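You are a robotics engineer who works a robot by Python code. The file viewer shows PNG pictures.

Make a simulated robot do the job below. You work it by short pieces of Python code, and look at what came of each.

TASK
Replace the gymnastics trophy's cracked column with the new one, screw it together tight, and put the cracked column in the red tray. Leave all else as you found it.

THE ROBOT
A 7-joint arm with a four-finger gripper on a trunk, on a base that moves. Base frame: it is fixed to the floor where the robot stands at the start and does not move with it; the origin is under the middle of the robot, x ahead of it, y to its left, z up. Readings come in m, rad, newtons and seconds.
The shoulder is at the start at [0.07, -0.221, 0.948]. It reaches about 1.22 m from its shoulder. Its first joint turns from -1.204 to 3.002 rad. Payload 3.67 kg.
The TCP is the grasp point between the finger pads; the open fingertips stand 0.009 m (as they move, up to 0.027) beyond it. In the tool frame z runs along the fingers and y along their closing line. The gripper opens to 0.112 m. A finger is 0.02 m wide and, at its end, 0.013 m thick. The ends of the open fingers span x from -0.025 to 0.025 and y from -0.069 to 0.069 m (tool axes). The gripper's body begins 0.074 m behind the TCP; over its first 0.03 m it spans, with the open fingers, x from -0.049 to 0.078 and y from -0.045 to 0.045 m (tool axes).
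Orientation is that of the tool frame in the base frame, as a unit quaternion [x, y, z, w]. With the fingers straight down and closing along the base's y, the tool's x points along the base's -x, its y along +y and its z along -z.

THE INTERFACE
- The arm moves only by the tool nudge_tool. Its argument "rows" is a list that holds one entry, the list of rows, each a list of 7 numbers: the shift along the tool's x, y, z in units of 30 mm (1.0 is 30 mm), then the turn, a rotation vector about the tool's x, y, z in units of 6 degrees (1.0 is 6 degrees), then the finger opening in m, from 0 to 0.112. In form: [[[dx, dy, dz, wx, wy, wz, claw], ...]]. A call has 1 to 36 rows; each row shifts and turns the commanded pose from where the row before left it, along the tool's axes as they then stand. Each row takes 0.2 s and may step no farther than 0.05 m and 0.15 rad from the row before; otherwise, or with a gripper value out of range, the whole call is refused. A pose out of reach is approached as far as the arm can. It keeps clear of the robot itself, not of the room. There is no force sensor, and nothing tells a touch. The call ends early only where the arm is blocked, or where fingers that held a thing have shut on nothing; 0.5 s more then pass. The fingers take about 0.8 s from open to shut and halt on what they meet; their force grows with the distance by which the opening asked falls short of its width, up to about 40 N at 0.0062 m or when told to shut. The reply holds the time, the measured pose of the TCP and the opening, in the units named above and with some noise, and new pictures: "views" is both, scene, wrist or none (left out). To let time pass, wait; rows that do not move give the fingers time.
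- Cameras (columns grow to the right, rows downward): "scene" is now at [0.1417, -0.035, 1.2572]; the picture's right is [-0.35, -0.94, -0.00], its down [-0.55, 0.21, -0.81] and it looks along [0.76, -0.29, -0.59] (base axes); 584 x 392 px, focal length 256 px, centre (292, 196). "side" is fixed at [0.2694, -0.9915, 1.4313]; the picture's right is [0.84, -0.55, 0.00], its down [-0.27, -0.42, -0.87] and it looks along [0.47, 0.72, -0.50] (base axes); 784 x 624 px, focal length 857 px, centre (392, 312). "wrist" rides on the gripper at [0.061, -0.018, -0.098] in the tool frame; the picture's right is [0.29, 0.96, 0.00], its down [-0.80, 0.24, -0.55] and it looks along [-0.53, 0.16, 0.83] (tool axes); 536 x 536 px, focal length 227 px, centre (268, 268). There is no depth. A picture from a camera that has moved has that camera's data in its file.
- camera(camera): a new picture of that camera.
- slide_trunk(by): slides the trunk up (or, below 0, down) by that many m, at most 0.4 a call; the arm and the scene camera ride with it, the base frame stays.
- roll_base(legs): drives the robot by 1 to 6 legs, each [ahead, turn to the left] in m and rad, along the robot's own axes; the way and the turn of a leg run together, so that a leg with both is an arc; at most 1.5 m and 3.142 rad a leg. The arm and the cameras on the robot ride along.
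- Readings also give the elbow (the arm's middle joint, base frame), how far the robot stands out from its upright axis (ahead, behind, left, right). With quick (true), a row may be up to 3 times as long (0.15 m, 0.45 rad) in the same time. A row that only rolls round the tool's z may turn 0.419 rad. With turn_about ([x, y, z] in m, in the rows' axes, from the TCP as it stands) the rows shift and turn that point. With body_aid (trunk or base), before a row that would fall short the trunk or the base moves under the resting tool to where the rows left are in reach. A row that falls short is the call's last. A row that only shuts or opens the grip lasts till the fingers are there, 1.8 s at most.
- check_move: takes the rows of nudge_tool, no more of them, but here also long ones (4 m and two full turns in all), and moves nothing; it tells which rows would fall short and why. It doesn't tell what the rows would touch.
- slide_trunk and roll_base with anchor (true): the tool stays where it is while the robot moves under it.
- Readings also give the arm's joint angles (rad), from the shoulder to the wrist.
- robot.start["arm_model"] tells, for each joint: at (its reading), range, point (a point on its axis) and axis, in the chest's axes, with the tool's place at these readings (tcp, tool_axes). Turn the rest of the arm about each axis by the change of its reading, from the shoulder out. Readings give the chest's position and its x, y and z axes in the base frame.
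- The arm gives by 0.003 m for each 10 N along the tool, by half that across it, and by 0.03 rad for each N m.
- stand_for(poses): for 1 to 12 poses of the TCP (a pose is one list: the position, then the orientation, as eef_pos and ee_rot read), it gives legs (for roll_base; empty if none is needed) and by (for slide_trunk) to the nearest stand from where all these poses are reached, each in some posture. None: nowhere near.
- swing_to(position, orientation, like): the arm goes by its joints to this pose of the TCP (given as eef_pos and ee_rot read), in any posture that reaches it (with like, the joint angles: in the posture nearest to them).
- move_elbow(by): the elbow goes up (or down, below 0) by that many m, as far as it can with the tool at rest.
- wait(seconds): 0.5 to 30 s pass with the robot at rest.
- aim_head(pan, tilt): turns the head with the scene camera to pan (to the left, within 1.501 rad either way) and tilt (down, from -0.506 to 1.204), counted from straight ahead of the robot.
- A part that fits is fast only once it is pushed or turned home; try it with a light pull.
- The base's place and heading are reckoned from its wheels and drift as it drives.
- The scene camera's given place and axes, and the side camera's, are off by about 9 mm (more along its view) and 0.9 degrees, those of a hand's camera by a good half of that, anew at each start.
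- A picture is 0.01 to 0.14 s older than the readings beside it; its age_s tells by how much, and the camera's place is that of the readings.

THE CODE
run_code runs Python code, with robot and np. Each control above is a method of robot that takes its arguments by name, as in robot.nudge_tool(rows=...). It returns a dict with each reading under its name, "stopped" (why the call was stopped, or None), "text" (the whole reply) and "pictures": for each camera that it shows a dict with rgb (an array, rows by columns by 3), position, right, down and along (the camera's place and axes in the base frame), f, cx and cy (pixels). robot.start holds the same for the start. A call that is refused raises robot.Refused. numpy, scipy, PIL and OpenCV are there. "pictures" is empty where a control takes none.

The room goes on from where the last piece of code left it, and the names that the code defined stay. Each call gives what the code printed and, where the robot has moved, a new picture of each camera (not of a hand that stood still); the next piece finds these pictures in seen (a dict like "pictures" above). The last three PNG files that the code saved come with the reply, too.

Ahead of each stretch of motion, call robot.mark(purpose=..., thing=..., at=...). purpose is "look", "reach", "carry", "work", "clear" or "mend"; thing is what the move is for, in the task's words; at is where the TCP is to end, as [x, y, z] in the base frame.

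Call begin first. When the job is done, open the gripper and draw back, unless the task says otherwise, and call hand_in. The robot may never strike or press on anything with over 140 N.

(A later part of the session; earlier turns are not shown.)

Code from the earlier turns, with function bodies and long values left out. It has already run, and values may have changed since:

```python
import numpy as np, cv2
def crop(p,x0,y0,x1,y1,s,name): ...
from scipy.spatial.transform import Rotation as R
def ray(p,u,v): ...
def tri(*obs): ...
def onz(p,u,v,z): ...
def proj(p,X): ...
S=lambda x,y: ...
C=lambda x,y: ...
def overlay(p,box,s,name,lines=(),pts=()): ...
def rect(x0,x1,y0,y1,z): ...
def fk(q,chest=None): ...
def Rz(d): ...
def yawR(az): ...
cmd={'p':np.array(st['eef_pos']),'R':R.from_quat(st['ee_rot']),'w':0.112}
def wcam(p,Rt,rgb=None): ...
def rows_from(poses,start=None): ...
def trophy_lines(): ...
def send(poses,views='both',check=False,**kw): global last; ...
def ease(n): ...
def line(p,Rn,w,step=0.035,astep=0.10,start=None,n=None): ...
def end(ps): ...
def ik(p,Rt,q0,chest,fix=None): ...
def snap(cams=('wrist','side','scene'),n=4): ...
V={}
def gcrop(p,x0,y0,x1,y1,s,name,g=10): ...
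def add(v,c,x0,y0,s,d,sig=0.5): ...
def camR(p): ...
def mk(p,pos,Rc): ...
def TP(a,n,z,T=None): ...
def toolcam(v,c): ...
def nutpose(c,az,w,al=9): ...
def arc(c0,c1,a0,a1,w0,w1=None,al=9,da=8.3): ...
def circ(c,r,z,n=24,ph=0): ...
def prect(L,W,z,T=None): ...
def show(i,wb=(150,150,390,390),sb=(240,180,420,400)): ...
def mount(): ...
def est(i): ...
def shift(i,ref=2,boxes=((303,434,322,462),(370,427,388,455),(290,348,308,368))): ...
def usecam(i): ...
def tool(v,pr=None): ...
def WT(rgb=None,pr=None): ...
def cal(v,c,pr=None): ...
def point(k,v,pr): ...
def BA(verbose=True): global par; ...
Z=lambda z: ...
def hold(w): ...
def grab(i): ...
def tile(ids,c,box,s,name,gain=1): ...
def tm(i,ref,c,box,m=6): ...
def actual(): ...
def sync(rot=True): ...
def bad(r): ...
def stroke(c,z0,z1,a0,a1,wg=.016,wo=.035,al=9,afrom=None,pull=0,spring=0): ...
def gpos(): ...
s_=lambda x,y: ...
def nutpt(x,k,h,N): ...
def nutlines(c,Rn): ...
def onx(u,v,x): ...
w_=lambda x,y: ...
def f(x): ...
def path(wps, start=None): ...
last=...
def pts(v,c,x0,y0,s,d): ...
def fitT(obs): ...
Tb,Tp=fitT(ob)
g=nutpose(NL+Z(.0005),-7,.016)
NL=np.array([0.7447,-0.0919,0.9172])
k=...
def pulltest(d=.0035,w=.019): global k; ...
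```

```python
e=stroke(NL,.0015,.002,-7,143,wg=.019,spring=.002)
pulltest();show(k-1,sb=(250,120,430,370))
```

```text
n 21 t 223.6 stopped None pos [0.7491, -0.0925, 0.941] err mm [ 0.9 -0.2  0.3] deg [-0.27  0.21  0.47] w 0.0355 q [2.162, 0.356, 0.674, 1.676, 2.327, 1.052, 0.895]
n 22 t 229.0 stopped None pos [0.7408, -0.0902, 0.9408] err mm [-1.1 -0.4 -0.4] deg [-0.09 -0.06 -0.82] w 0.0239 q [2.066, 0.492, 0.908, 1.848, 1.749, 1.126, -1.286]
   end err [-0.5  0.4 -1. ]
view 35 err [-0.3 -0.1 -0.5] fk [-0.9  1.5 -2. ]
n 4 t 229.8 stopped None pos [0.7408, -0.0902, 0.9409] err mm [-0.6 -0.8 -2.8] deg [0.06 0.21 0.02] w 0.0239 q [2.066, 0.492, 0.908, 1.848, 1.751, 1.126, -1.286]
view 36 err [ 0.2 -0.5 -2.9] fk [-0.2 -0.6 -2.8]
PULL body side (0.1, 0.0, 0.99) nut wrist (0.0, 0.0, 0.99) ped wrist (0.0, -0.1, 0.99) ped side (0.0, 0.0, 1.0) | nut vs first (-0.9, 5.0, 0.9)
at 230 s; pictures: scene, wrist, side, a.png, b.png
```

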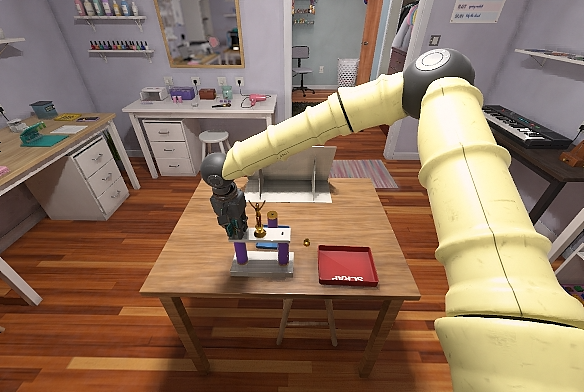

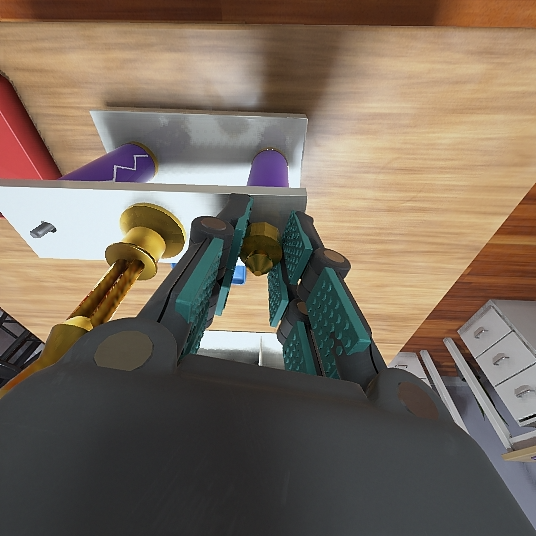

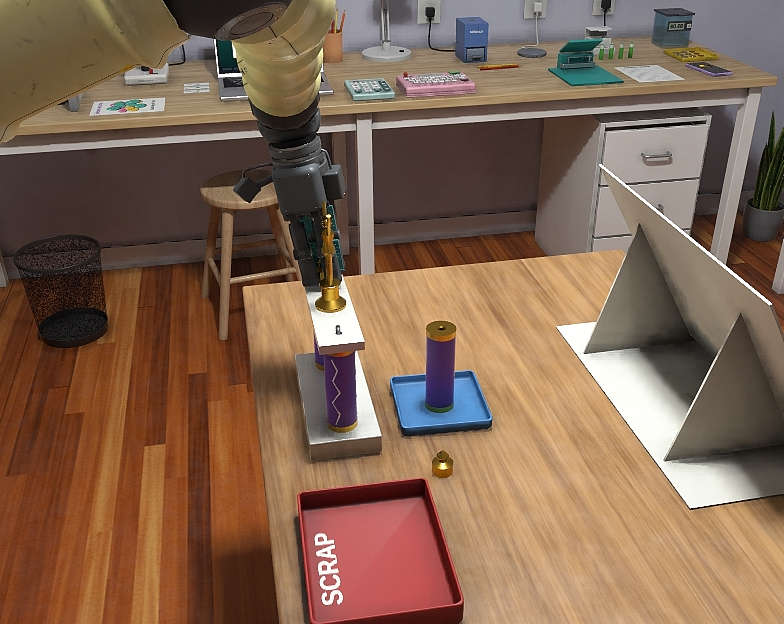

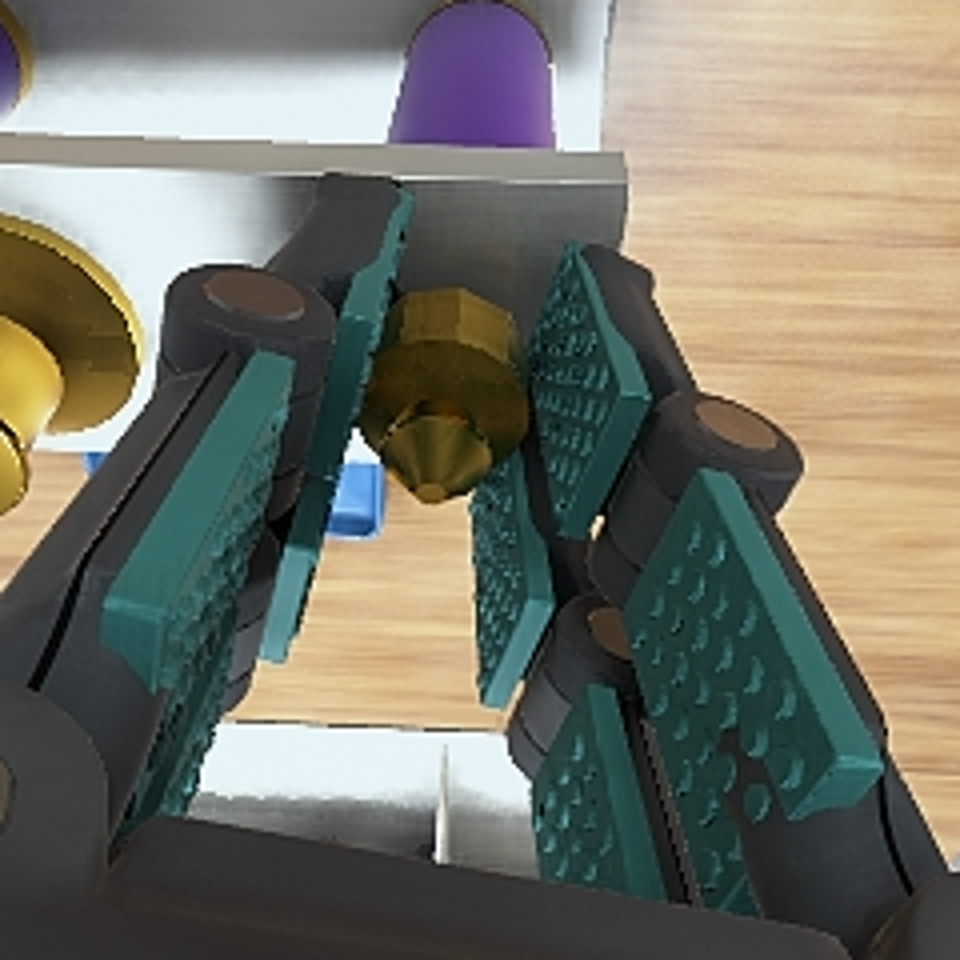

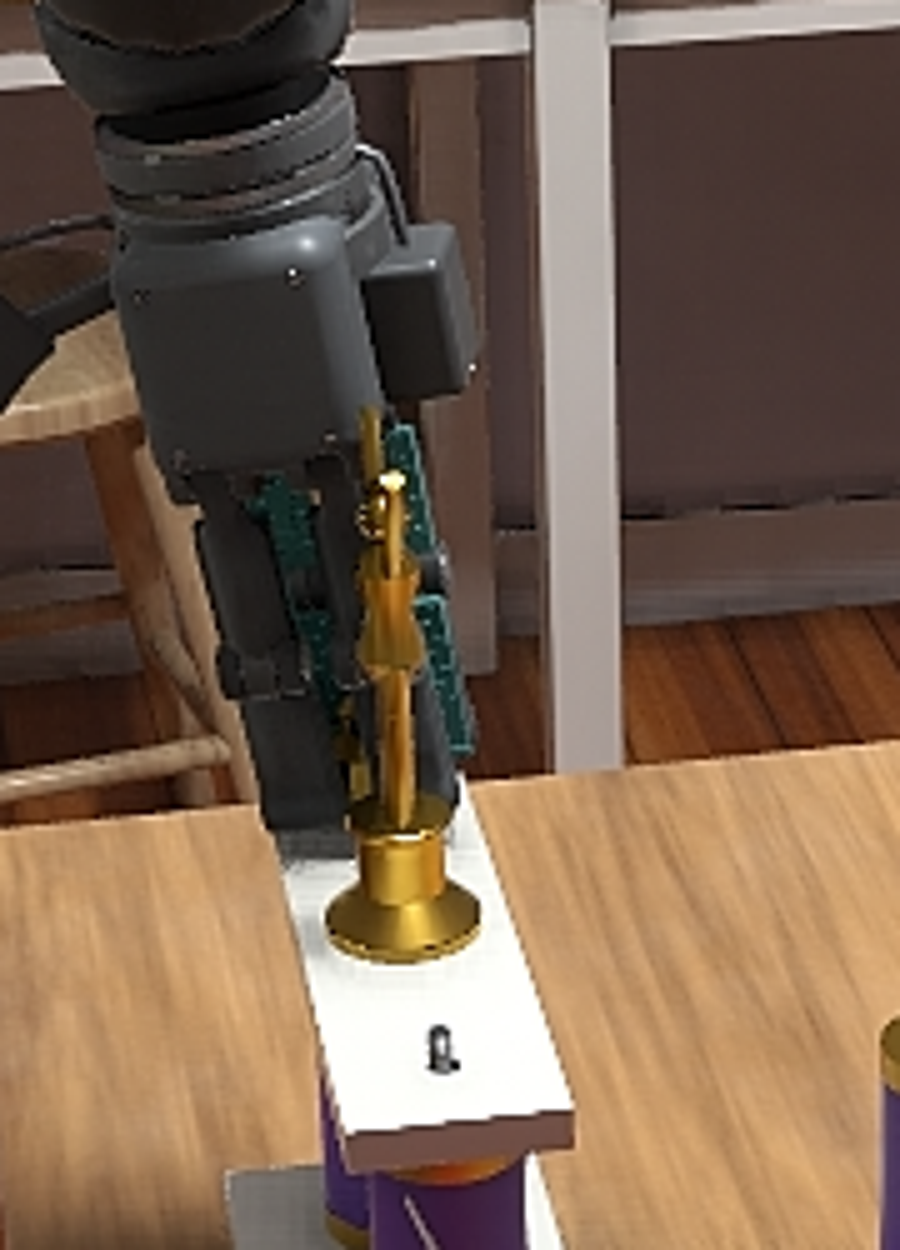

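```python
def nuth(i): 
    a=tm(i,25,'wrist',(246,244,274,272),9);b=tm(i,25,'wrist',(100,200,185,280),12);print('nut',a,'ped',b)
e=stroke(NL,.0022,.0027,-7,143,wg=.018,spring=.001)
pulltest(.0048,.018);show(k-1,sb=(250,120,430,370))
for i in(26,28,30,32,33,35,37,38): nuth(i)
```

```text
n 21 t 234.6 stopped None pos [0.7488, -0.0938, 0.9421] err mm [ 0.6 -1.5  0.7] deg [-0.06  0.08  0.33] w 0.0347 q [2.157, 0.367, 0.684, 1.677, 2.316, 1.056, 0.902]
n 22 t 239.5 stopped None pos [0.7404, -0.0883, 0.9414] err mm [-1.5  1.5 -0.5] deg [-0.11 -0.27  0.17] w 0.0242 q [2.07, 0.49, 0.908, 1.854, 1.744, 1.122, -1.292]
   end err [-1.   1.  -0.6]
view 37 err [-0.5  0.7 -0.7] fk [-2.   1.6 -0.3]
n 4 t 240.4 stopped None pos [0.7407, -0.0889, 0.9463] err mm [-0.2 -0.1  0.2] deg [ 0.03  0.02 -0.28] w 0.0242 q [2.075, 0.492, 0.909, 1.854, 1.749, 1.127, -1.292]
view 38 err [ 0.4 -0.1 -0.1] fk [-0.8 -0.6 -0.8]
PULL body side (-0.7, -3.0, 0.89) nut wrist (0.0, 0.0, 0.99) ped wrist (3.3, -3.7, 0.93) ped side (0.0, 0.0, 1.0) | nut vs first (-0.6, 4.8, 0.9)
nut (0.0, 0.6, 0.94) ped (1.2, 0.7, 0.97)
nut (-0.4, 1.8, 0.91) ped (1.5, -0.3, 0.97)
nut (-0.2, 2.3, 0.9) ped (1.8, 0.4, 0.96)
nut (-0.4, 3.7, 0.89) ped (1.4, -0.1, 0.97)
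nut (-0.9, 4.8, 0.9) ped (0.1, -0.1, 0.98)
nut (-0.9, 5.0, 0.9) ped (1.0, -0.7, 0.98)
nut (-0.6, 4.8, 0.9) ped (-1.7, -1.1, 0.96)
nut (-0.8, 4.9, 0.9) ped (1.9, -4.7, 0.93)
at 240 s; pictures: scene, wrist, side, a.png, b.png
```

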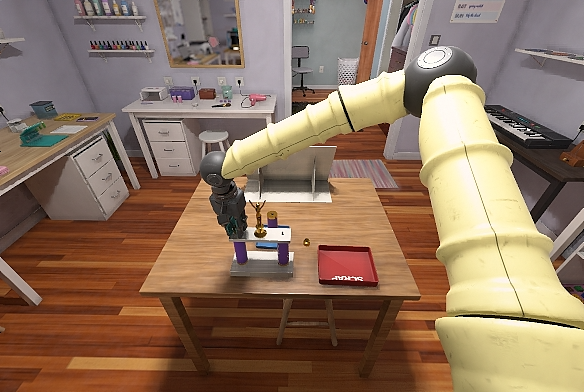

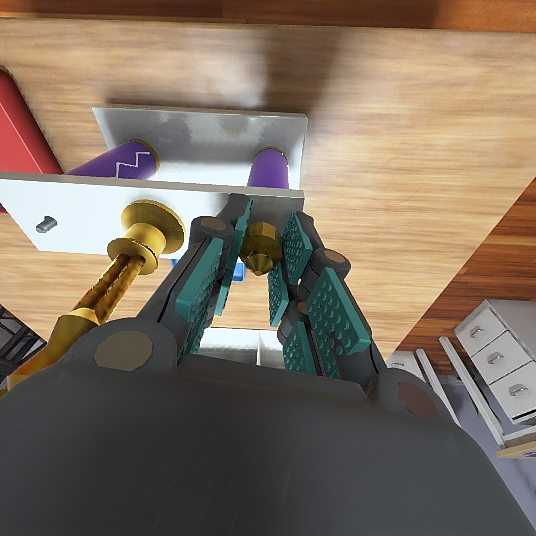

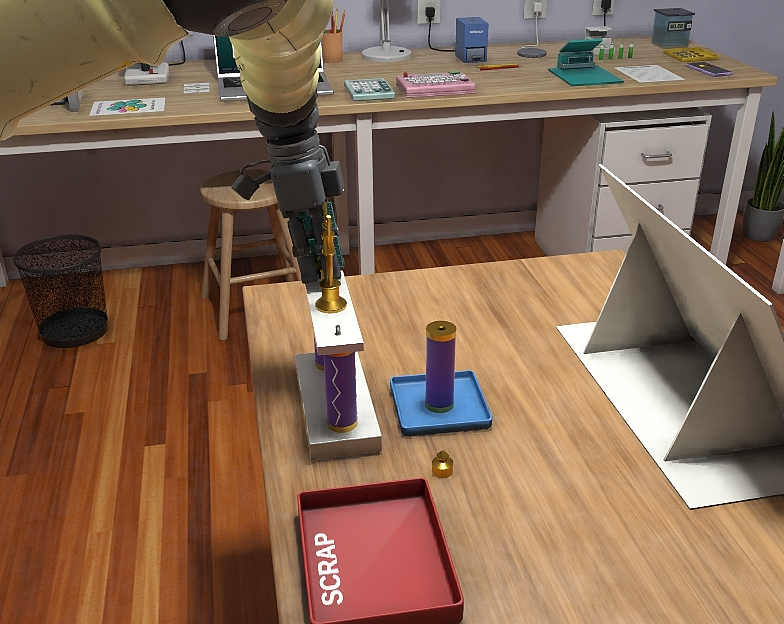

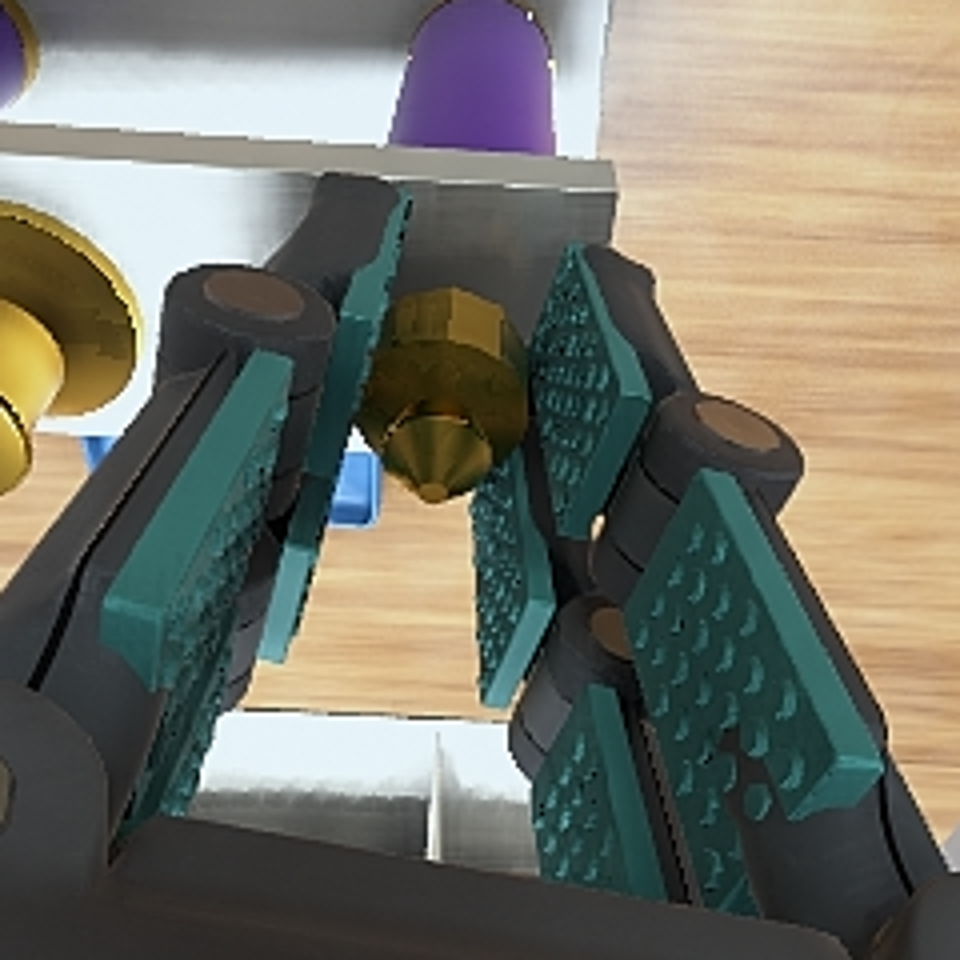

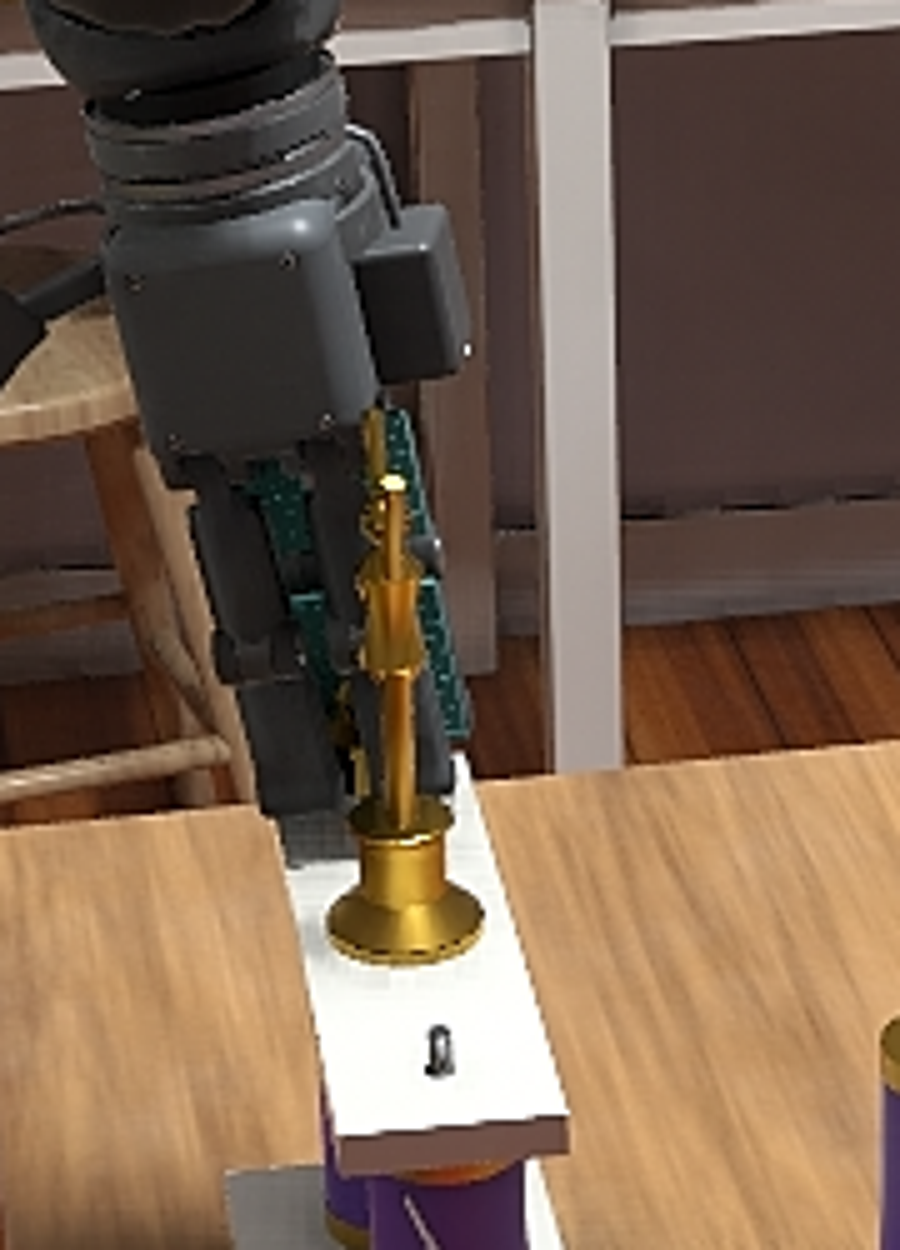

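```python
PL=TP(.185,.01,0.7572)
robot.mark(purpose='carry',thing='left nut to the table',at=nutpose(PL,143,0,5.5)[0].tolist())
sync();cmd['w']=.018;g0=gpos()
ps=path([(*nutpose(g0+Z(.01),143,.018,9),3),(*nutpose(TP(.125,0,.94),143,.018,8),3),(*nutpose(TP(.183,.01,.87),143,.018,5.5),4),(*nutpose(PL+Z(.015),143,.018,5.5),4),(*nutpose(PL,143,.018,5.5),3)])
send(ps,check=True)
r=send(ps+[ps[-1]],views=None)
grab(39);crop(V[39]['wrist'],190,170,340,320,6,'a.png');print(gpos())
```

```text
max step 0.03 rot 0.011
every row is in reach
n 18 t 244.4 stopped None pos [0.7966, 0.0109, 0.7788] err mm [-1.1 -3.  -0.6] deg [-0.02  0.18 -0.28] w 0.0242 q [1.789, 0.258, 0.909, 1.539, 1.737, 1.014, -1.309]
view 39 err [-0.5 -2.5 -0.1] fk [-2.2 -2.1 -0.4]
[0.79828554 0.01022303 0.75696234]
at 244 s; pictures: scene, wrist, side, a.png
```

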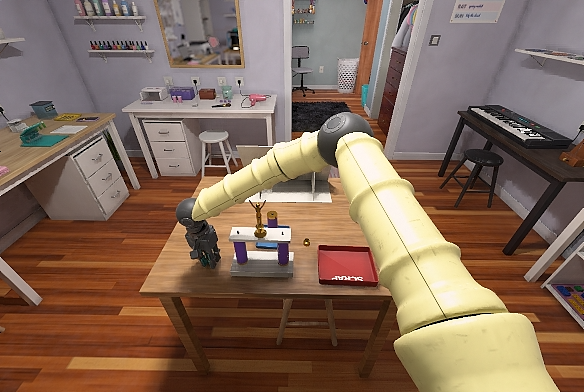

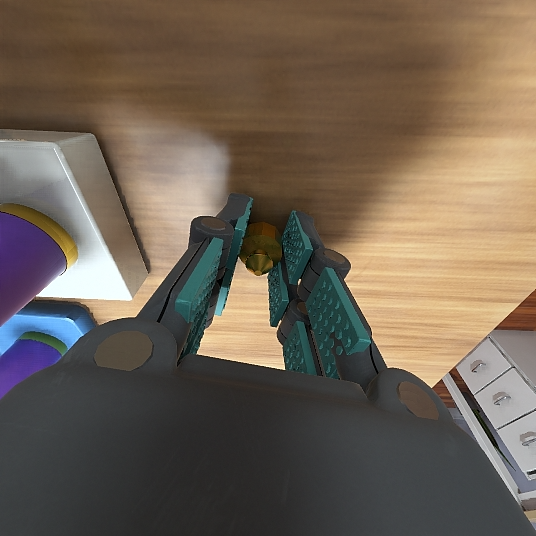

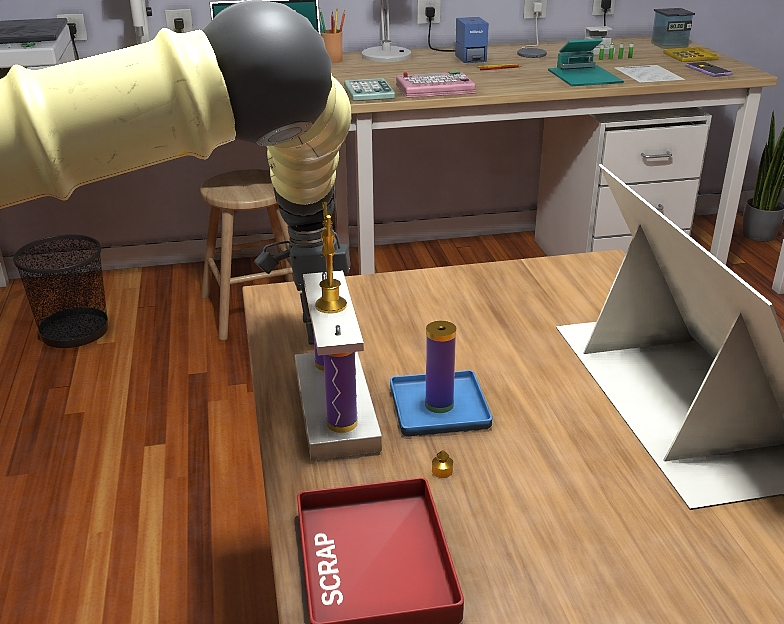

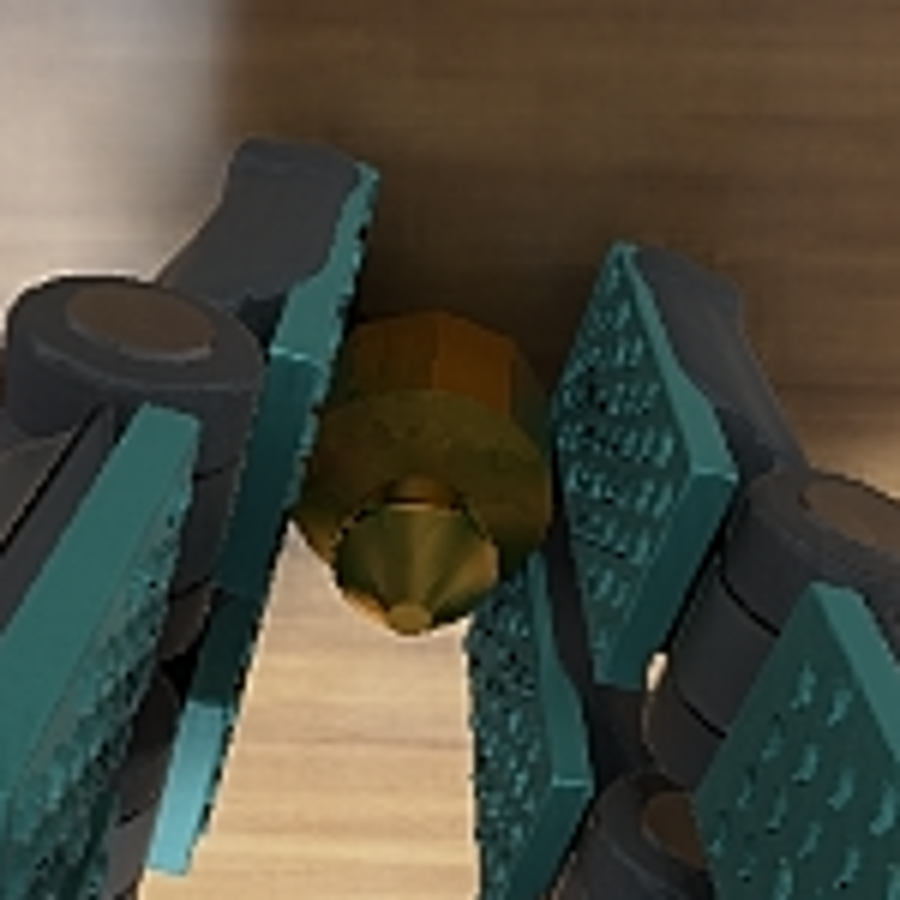

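```python
def armclear(X=None):
    pts_=fk(last['joint angles'])[2];a,b=pts_[3],pts_[5];X=TP(0,0,1.04) if X is None else X
    u=np.clip((X-a)@(b-a)/((b-a)@(b-a)),0,1);print('forearm axis to figure',np.linalg.norm(a+u*(b-a)-X).round(3),'elbow',a.round(2))
armclear()
PL_set=gpos();sync();cmd['w']=.018
robot.mark(purpose='reach',thing='top plate of the trophy',at=TP(.076,0,.923,Tp).tolist())
def tp(p_,az,w,al=0): return (np.array(p_),yawR(az)*R.from_euler('y',-al,degrees=True),w)
ps=[hold(.042)]
ps+=path([(*tp(cmd['p']+Z(.045),143,.042,5.5),3),(*tp(TP(.16,0,.94,Tp),100,.07,3),6),(*tp(TP(.09,0,.96,Tp),68,.075,1.5),5)],start=end(ps))
r=send(ps,views=None);armclear()
grab(40);crop(V[40]['wrist'],140,80,400,380,4,'a.png');crop(V[40]['side'],280,190,420,470,4,'b.png')
```

```text
forearm axis to figure 0.075 elbow [ 0.57 -0.33  1.25]
max step 0.024 rot 0.125
n 15 t 248.1 stopped None pos [0.7522, -0.0718, 0.9602] err mm [0.2 1.6 0.2] deg [-0.14  0.07  0.24] w 0.074 q [2.108, 0.428, 0.853, 1.737, 2.028, 1.105, -0.18]
forearm axis to figure 0.169 elbow [ 0.5  -0.41  1.4 ]
view 40 err [ 1.4  1.2 -0.2] fk [ 1.2  1.3 -0.8]
at 248 s; pictures: scene, wrist, side, a.png, b.png
```

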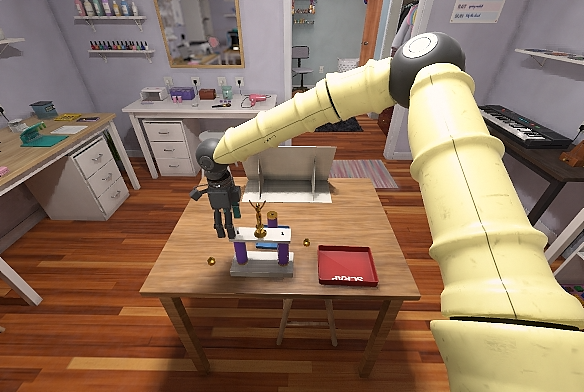

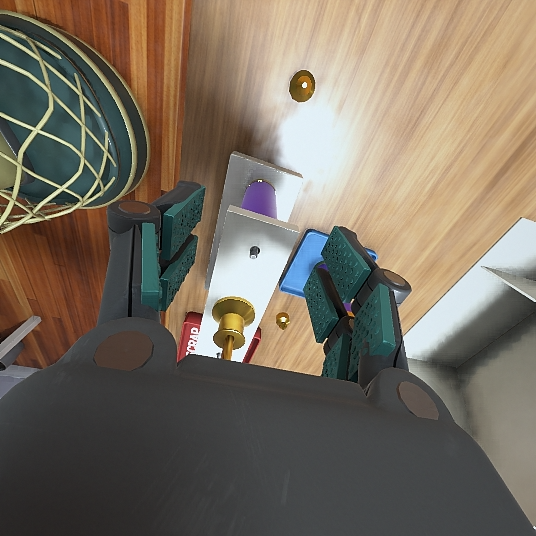

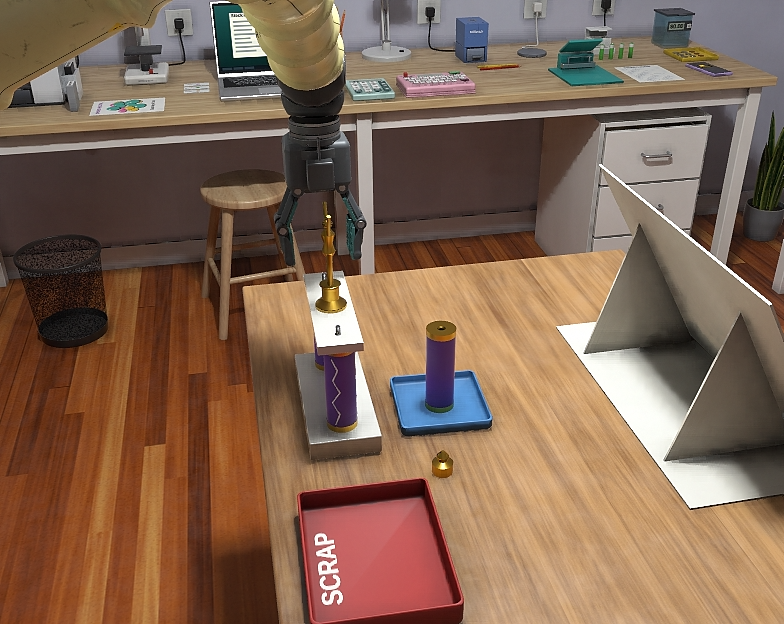

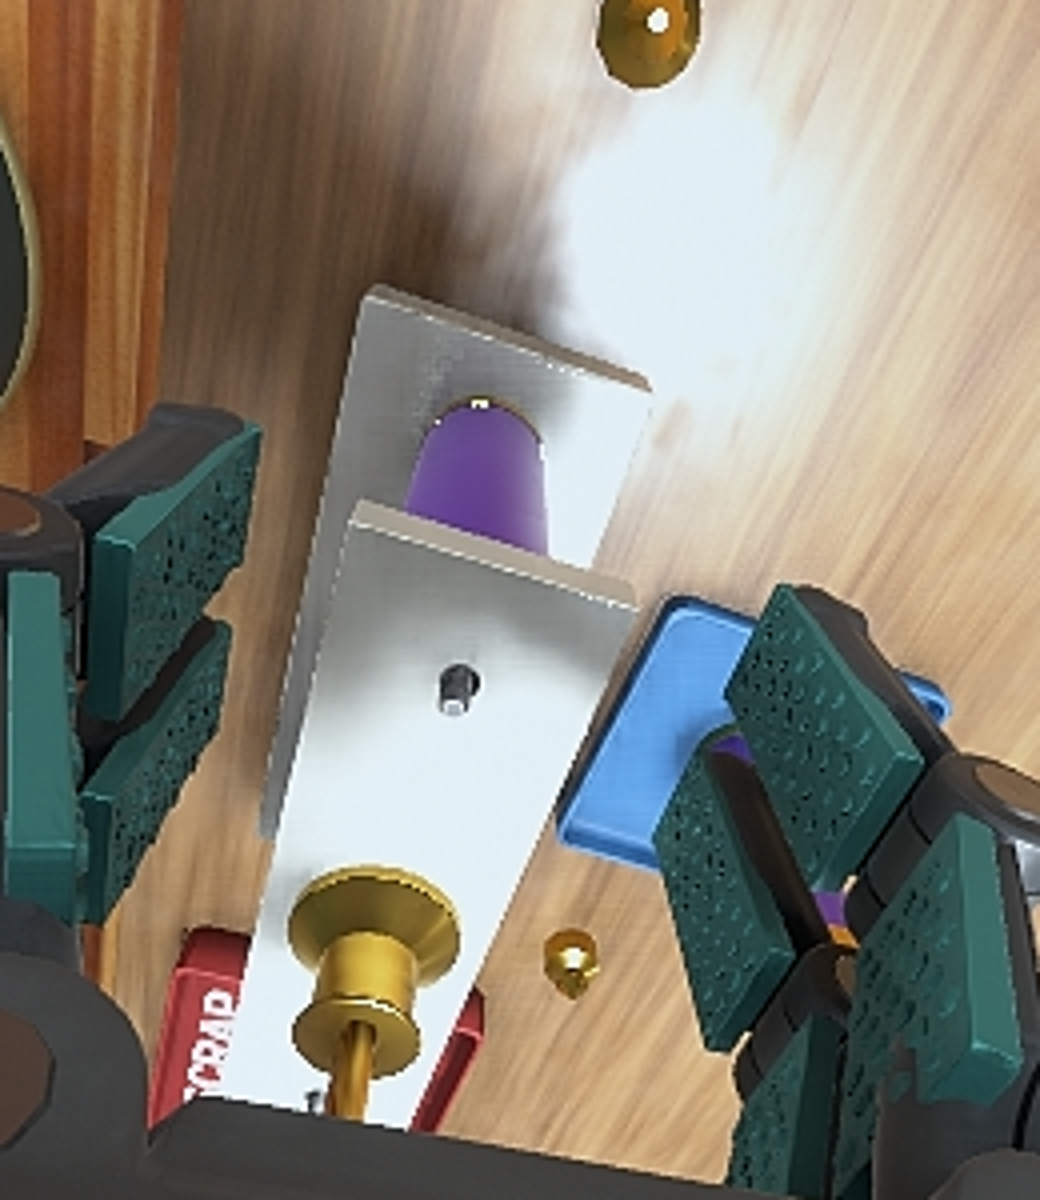

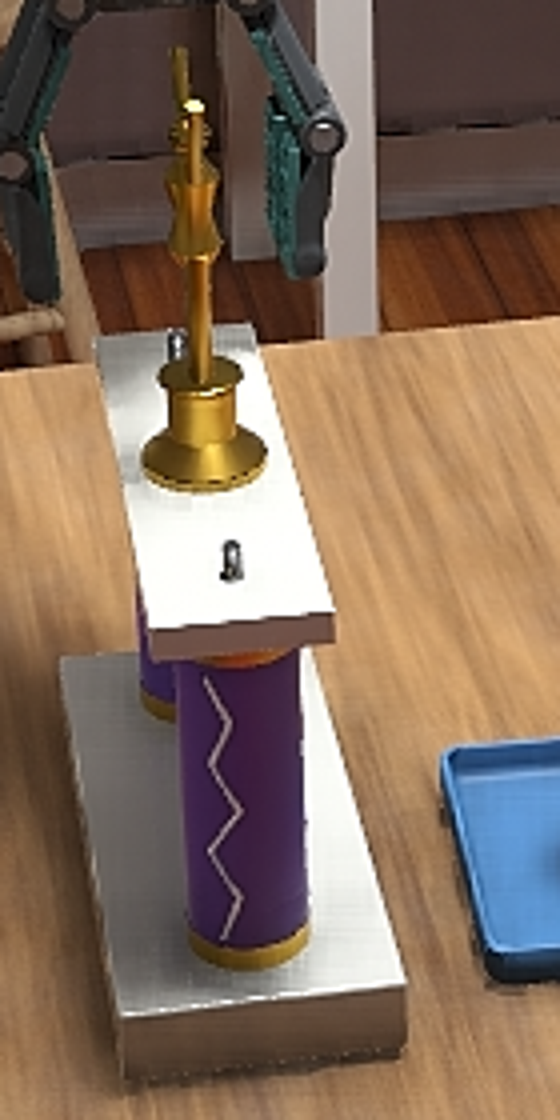

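```python
ob=pts(40,'wrist',140,80,4,{('bt',1,-1):(363,296),('bt',1,1):(654,391),('bt',-1,-1):(257,836),('pt',1,-1):(349,521),('pt',1,1):(640,610),('rod',1):(454,707)})
ob+=pts(40,'side',280,190,4,{('bt',1,-1):(59,659),('bt',-1,-1):(118,1015),('bt',-1,1):(405,984),('pt',1,-1):(95,338),('pt',1,1):(253,324),('pt',-1,-1):(151,628),('pt',-1,1):(333,611),('rod',-1):(232,545),('rod',1):(178,333)})
Tb,Tp=fitT(ob)
print(tm(40,38,'side',(315,200,350,315)))
```

```text
rms 0.63 base [ 0.7186 -0.1562] 67.67 plate [ 0.7185 -0.1573] 67.06 rod 0.9191
rods [ 0.6921 -0.221   0.    ] [ 0.7452 -0.0915  0.    ]
40 [ 0.3  0.5 -0.7  0.  -0.9 -1.9]
(0.0, 0.0, 0.85)
at 248 s; pictures: none, as the robot has not moved
```

```python
cmd['p'],cmd['R']=tool(40);cmd['w']=.075
gp=tp(TP(.0755,0,.9224,Tb),67.6,.066,1.5)
ps=path([(*tp(TP(.077,0,.935,Tb),67.6,.07,1.5),2),(*gp,3)])
r=send(ps+[(gp[0],gp[1],.044)],views=None)
grab(41);shift(41,40);crop(V[41]['wrist'],140,80,400,380,4,'a.png');crop(V[41]['side'],270,150,400,370,5,'b.png');crop(V[41]['scene'],190,160,310,280,8,'c.png')
```

```text
max step 0.014 rot 0.006
n 6 t 249.8 stopped None pos [0.7466, -0.0852, 0.9228] err mm [-0.7  1.2  0.4] deg [-0.11  0.22 -0.19] w 0.0537 q [2.08, 0.443, 0.822, 1.761, 1.986, 1.058, -0.15]
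view 41 err [-0.3  0.5  0.6] fk [0.1 0.  1.6]
base shift px [(0.0, 0.0, 1.0), (0.0, 0.0, 1.0), (0.0, 0.0, 1.0)]
at 250 s; pictures: scene, wrist, side, a.png, b.png, c.png
```

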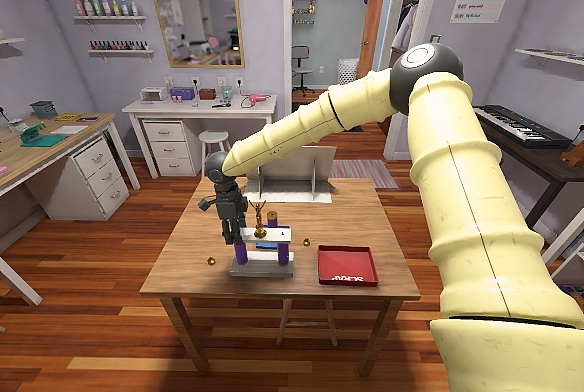

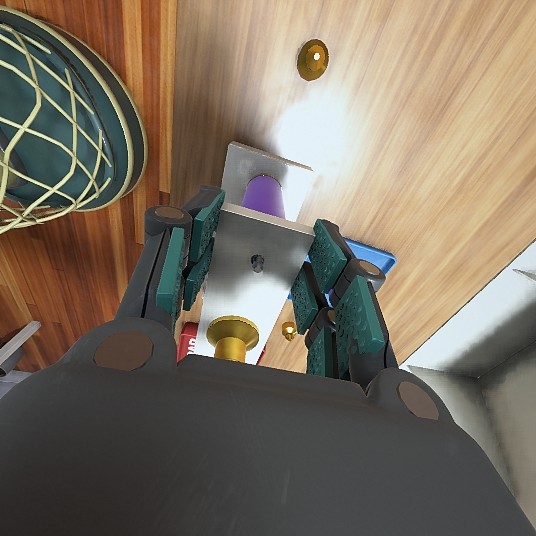

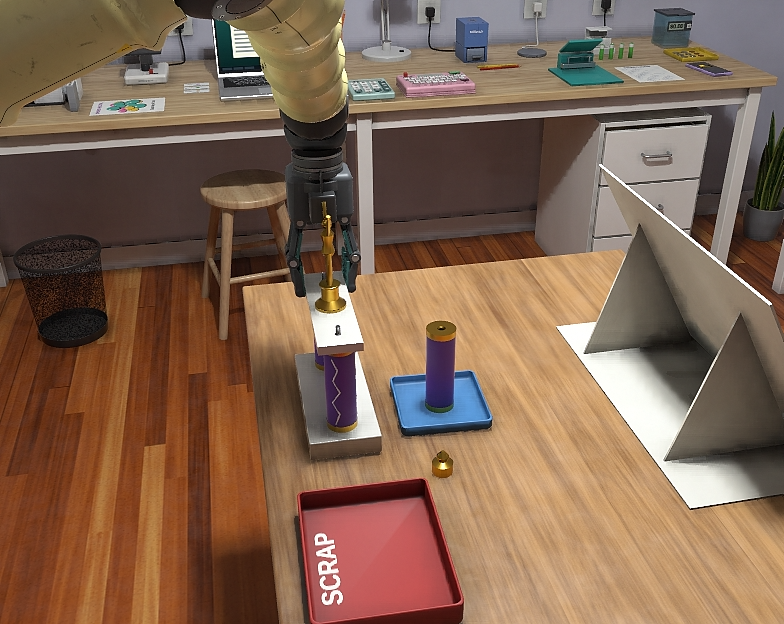

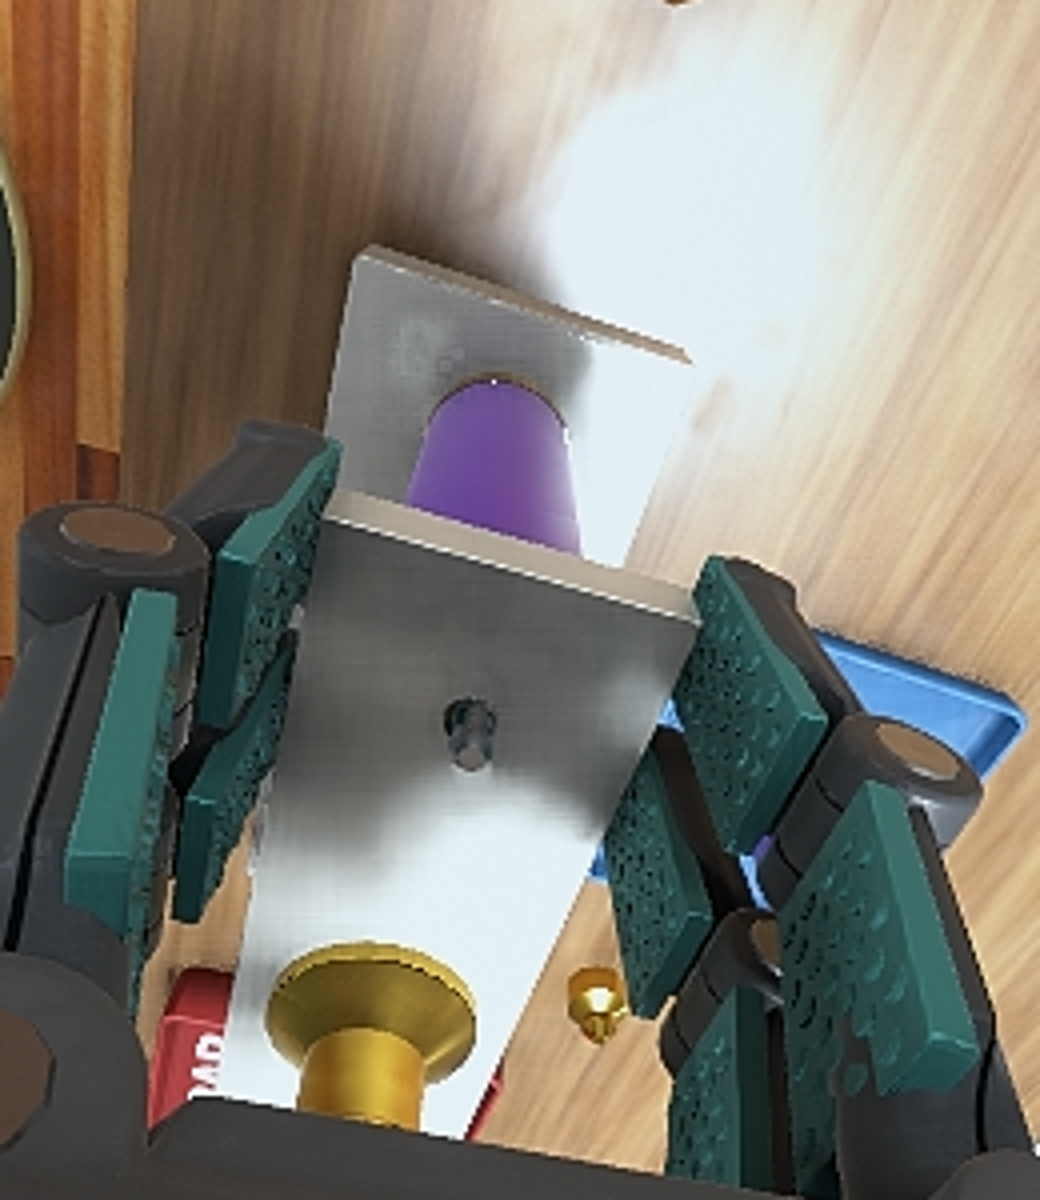

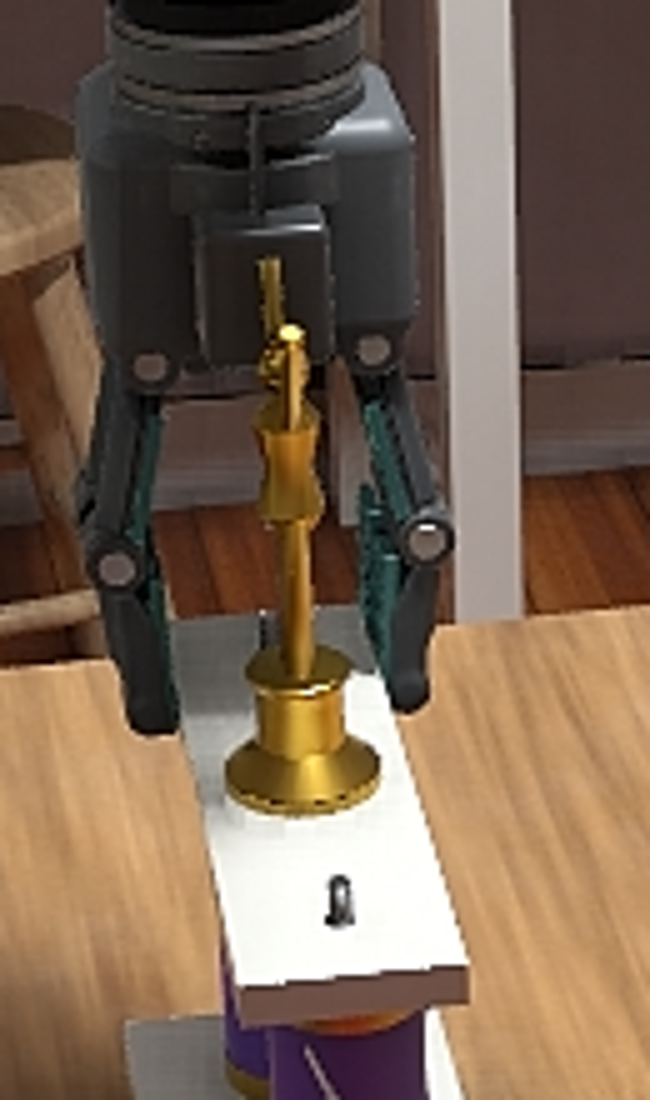

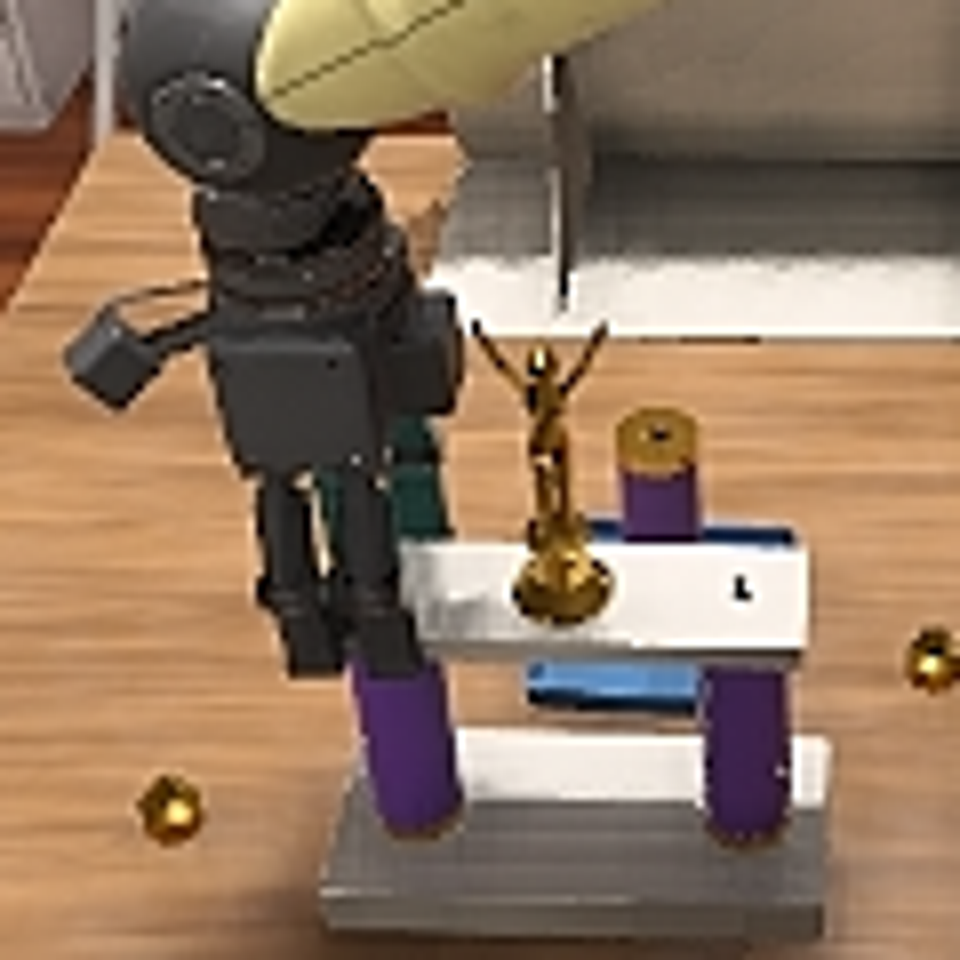

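```python
PP=TP(.225,.125,0,Tb)
robot.mark(purpose='carry',thing='top plate to the table',at=[PP[0],PP[1],.776])
sync();cmd['w']=.044;plate_ref=dict(cmd)
r=send([(cmd['p']+Z(z),cmd['R'],.044) for z in(.002,.005,.008,.010)],views=None)
grab(42);shift(42,40)
a=tm(42,41,'side',(314,340,366,356),12);b=tm(42,41,'side',(283,160,356,200),12);c=tm(42,41,'wrist',(205,312,262,355))
print('right end',a,'body',b,'ped wrist',c)
crop(V[42]['wrist'],140,80,400,380,4,'a.png');crop(V[42]['side'],270,150,400,370,5,'b.png');crop(V[42]['scene'],190,160,310,280,8,'c.png')
```

```text
n 4 t 251.1 stopped None pos [0.7467, -0.0865, 0.934] err mm [-0.5 -0.5  0.7] deg [ 0.09 -0.04 -0.02] w 0.0537 q [2.091, 0.449, 0.829, 1.763, 1.997, 1.068, -0.155]
view 42 err [ 0.  -0.8  0.8] fk [ 0.2 -0.2  1. ]
base shift px [(0.0, 0.125, 0.99), (0.0, 0.0, 1.0), (0.0, 0.0, 1.0)]
right end (-0.3, -6.8, 0.95) body (-0.2, -7.3, 0.92) ped wrist (0.0, 0.0, 1.0)
at 251 s; pictures: scene, wrist, side, a.png, b.png, c.png
```

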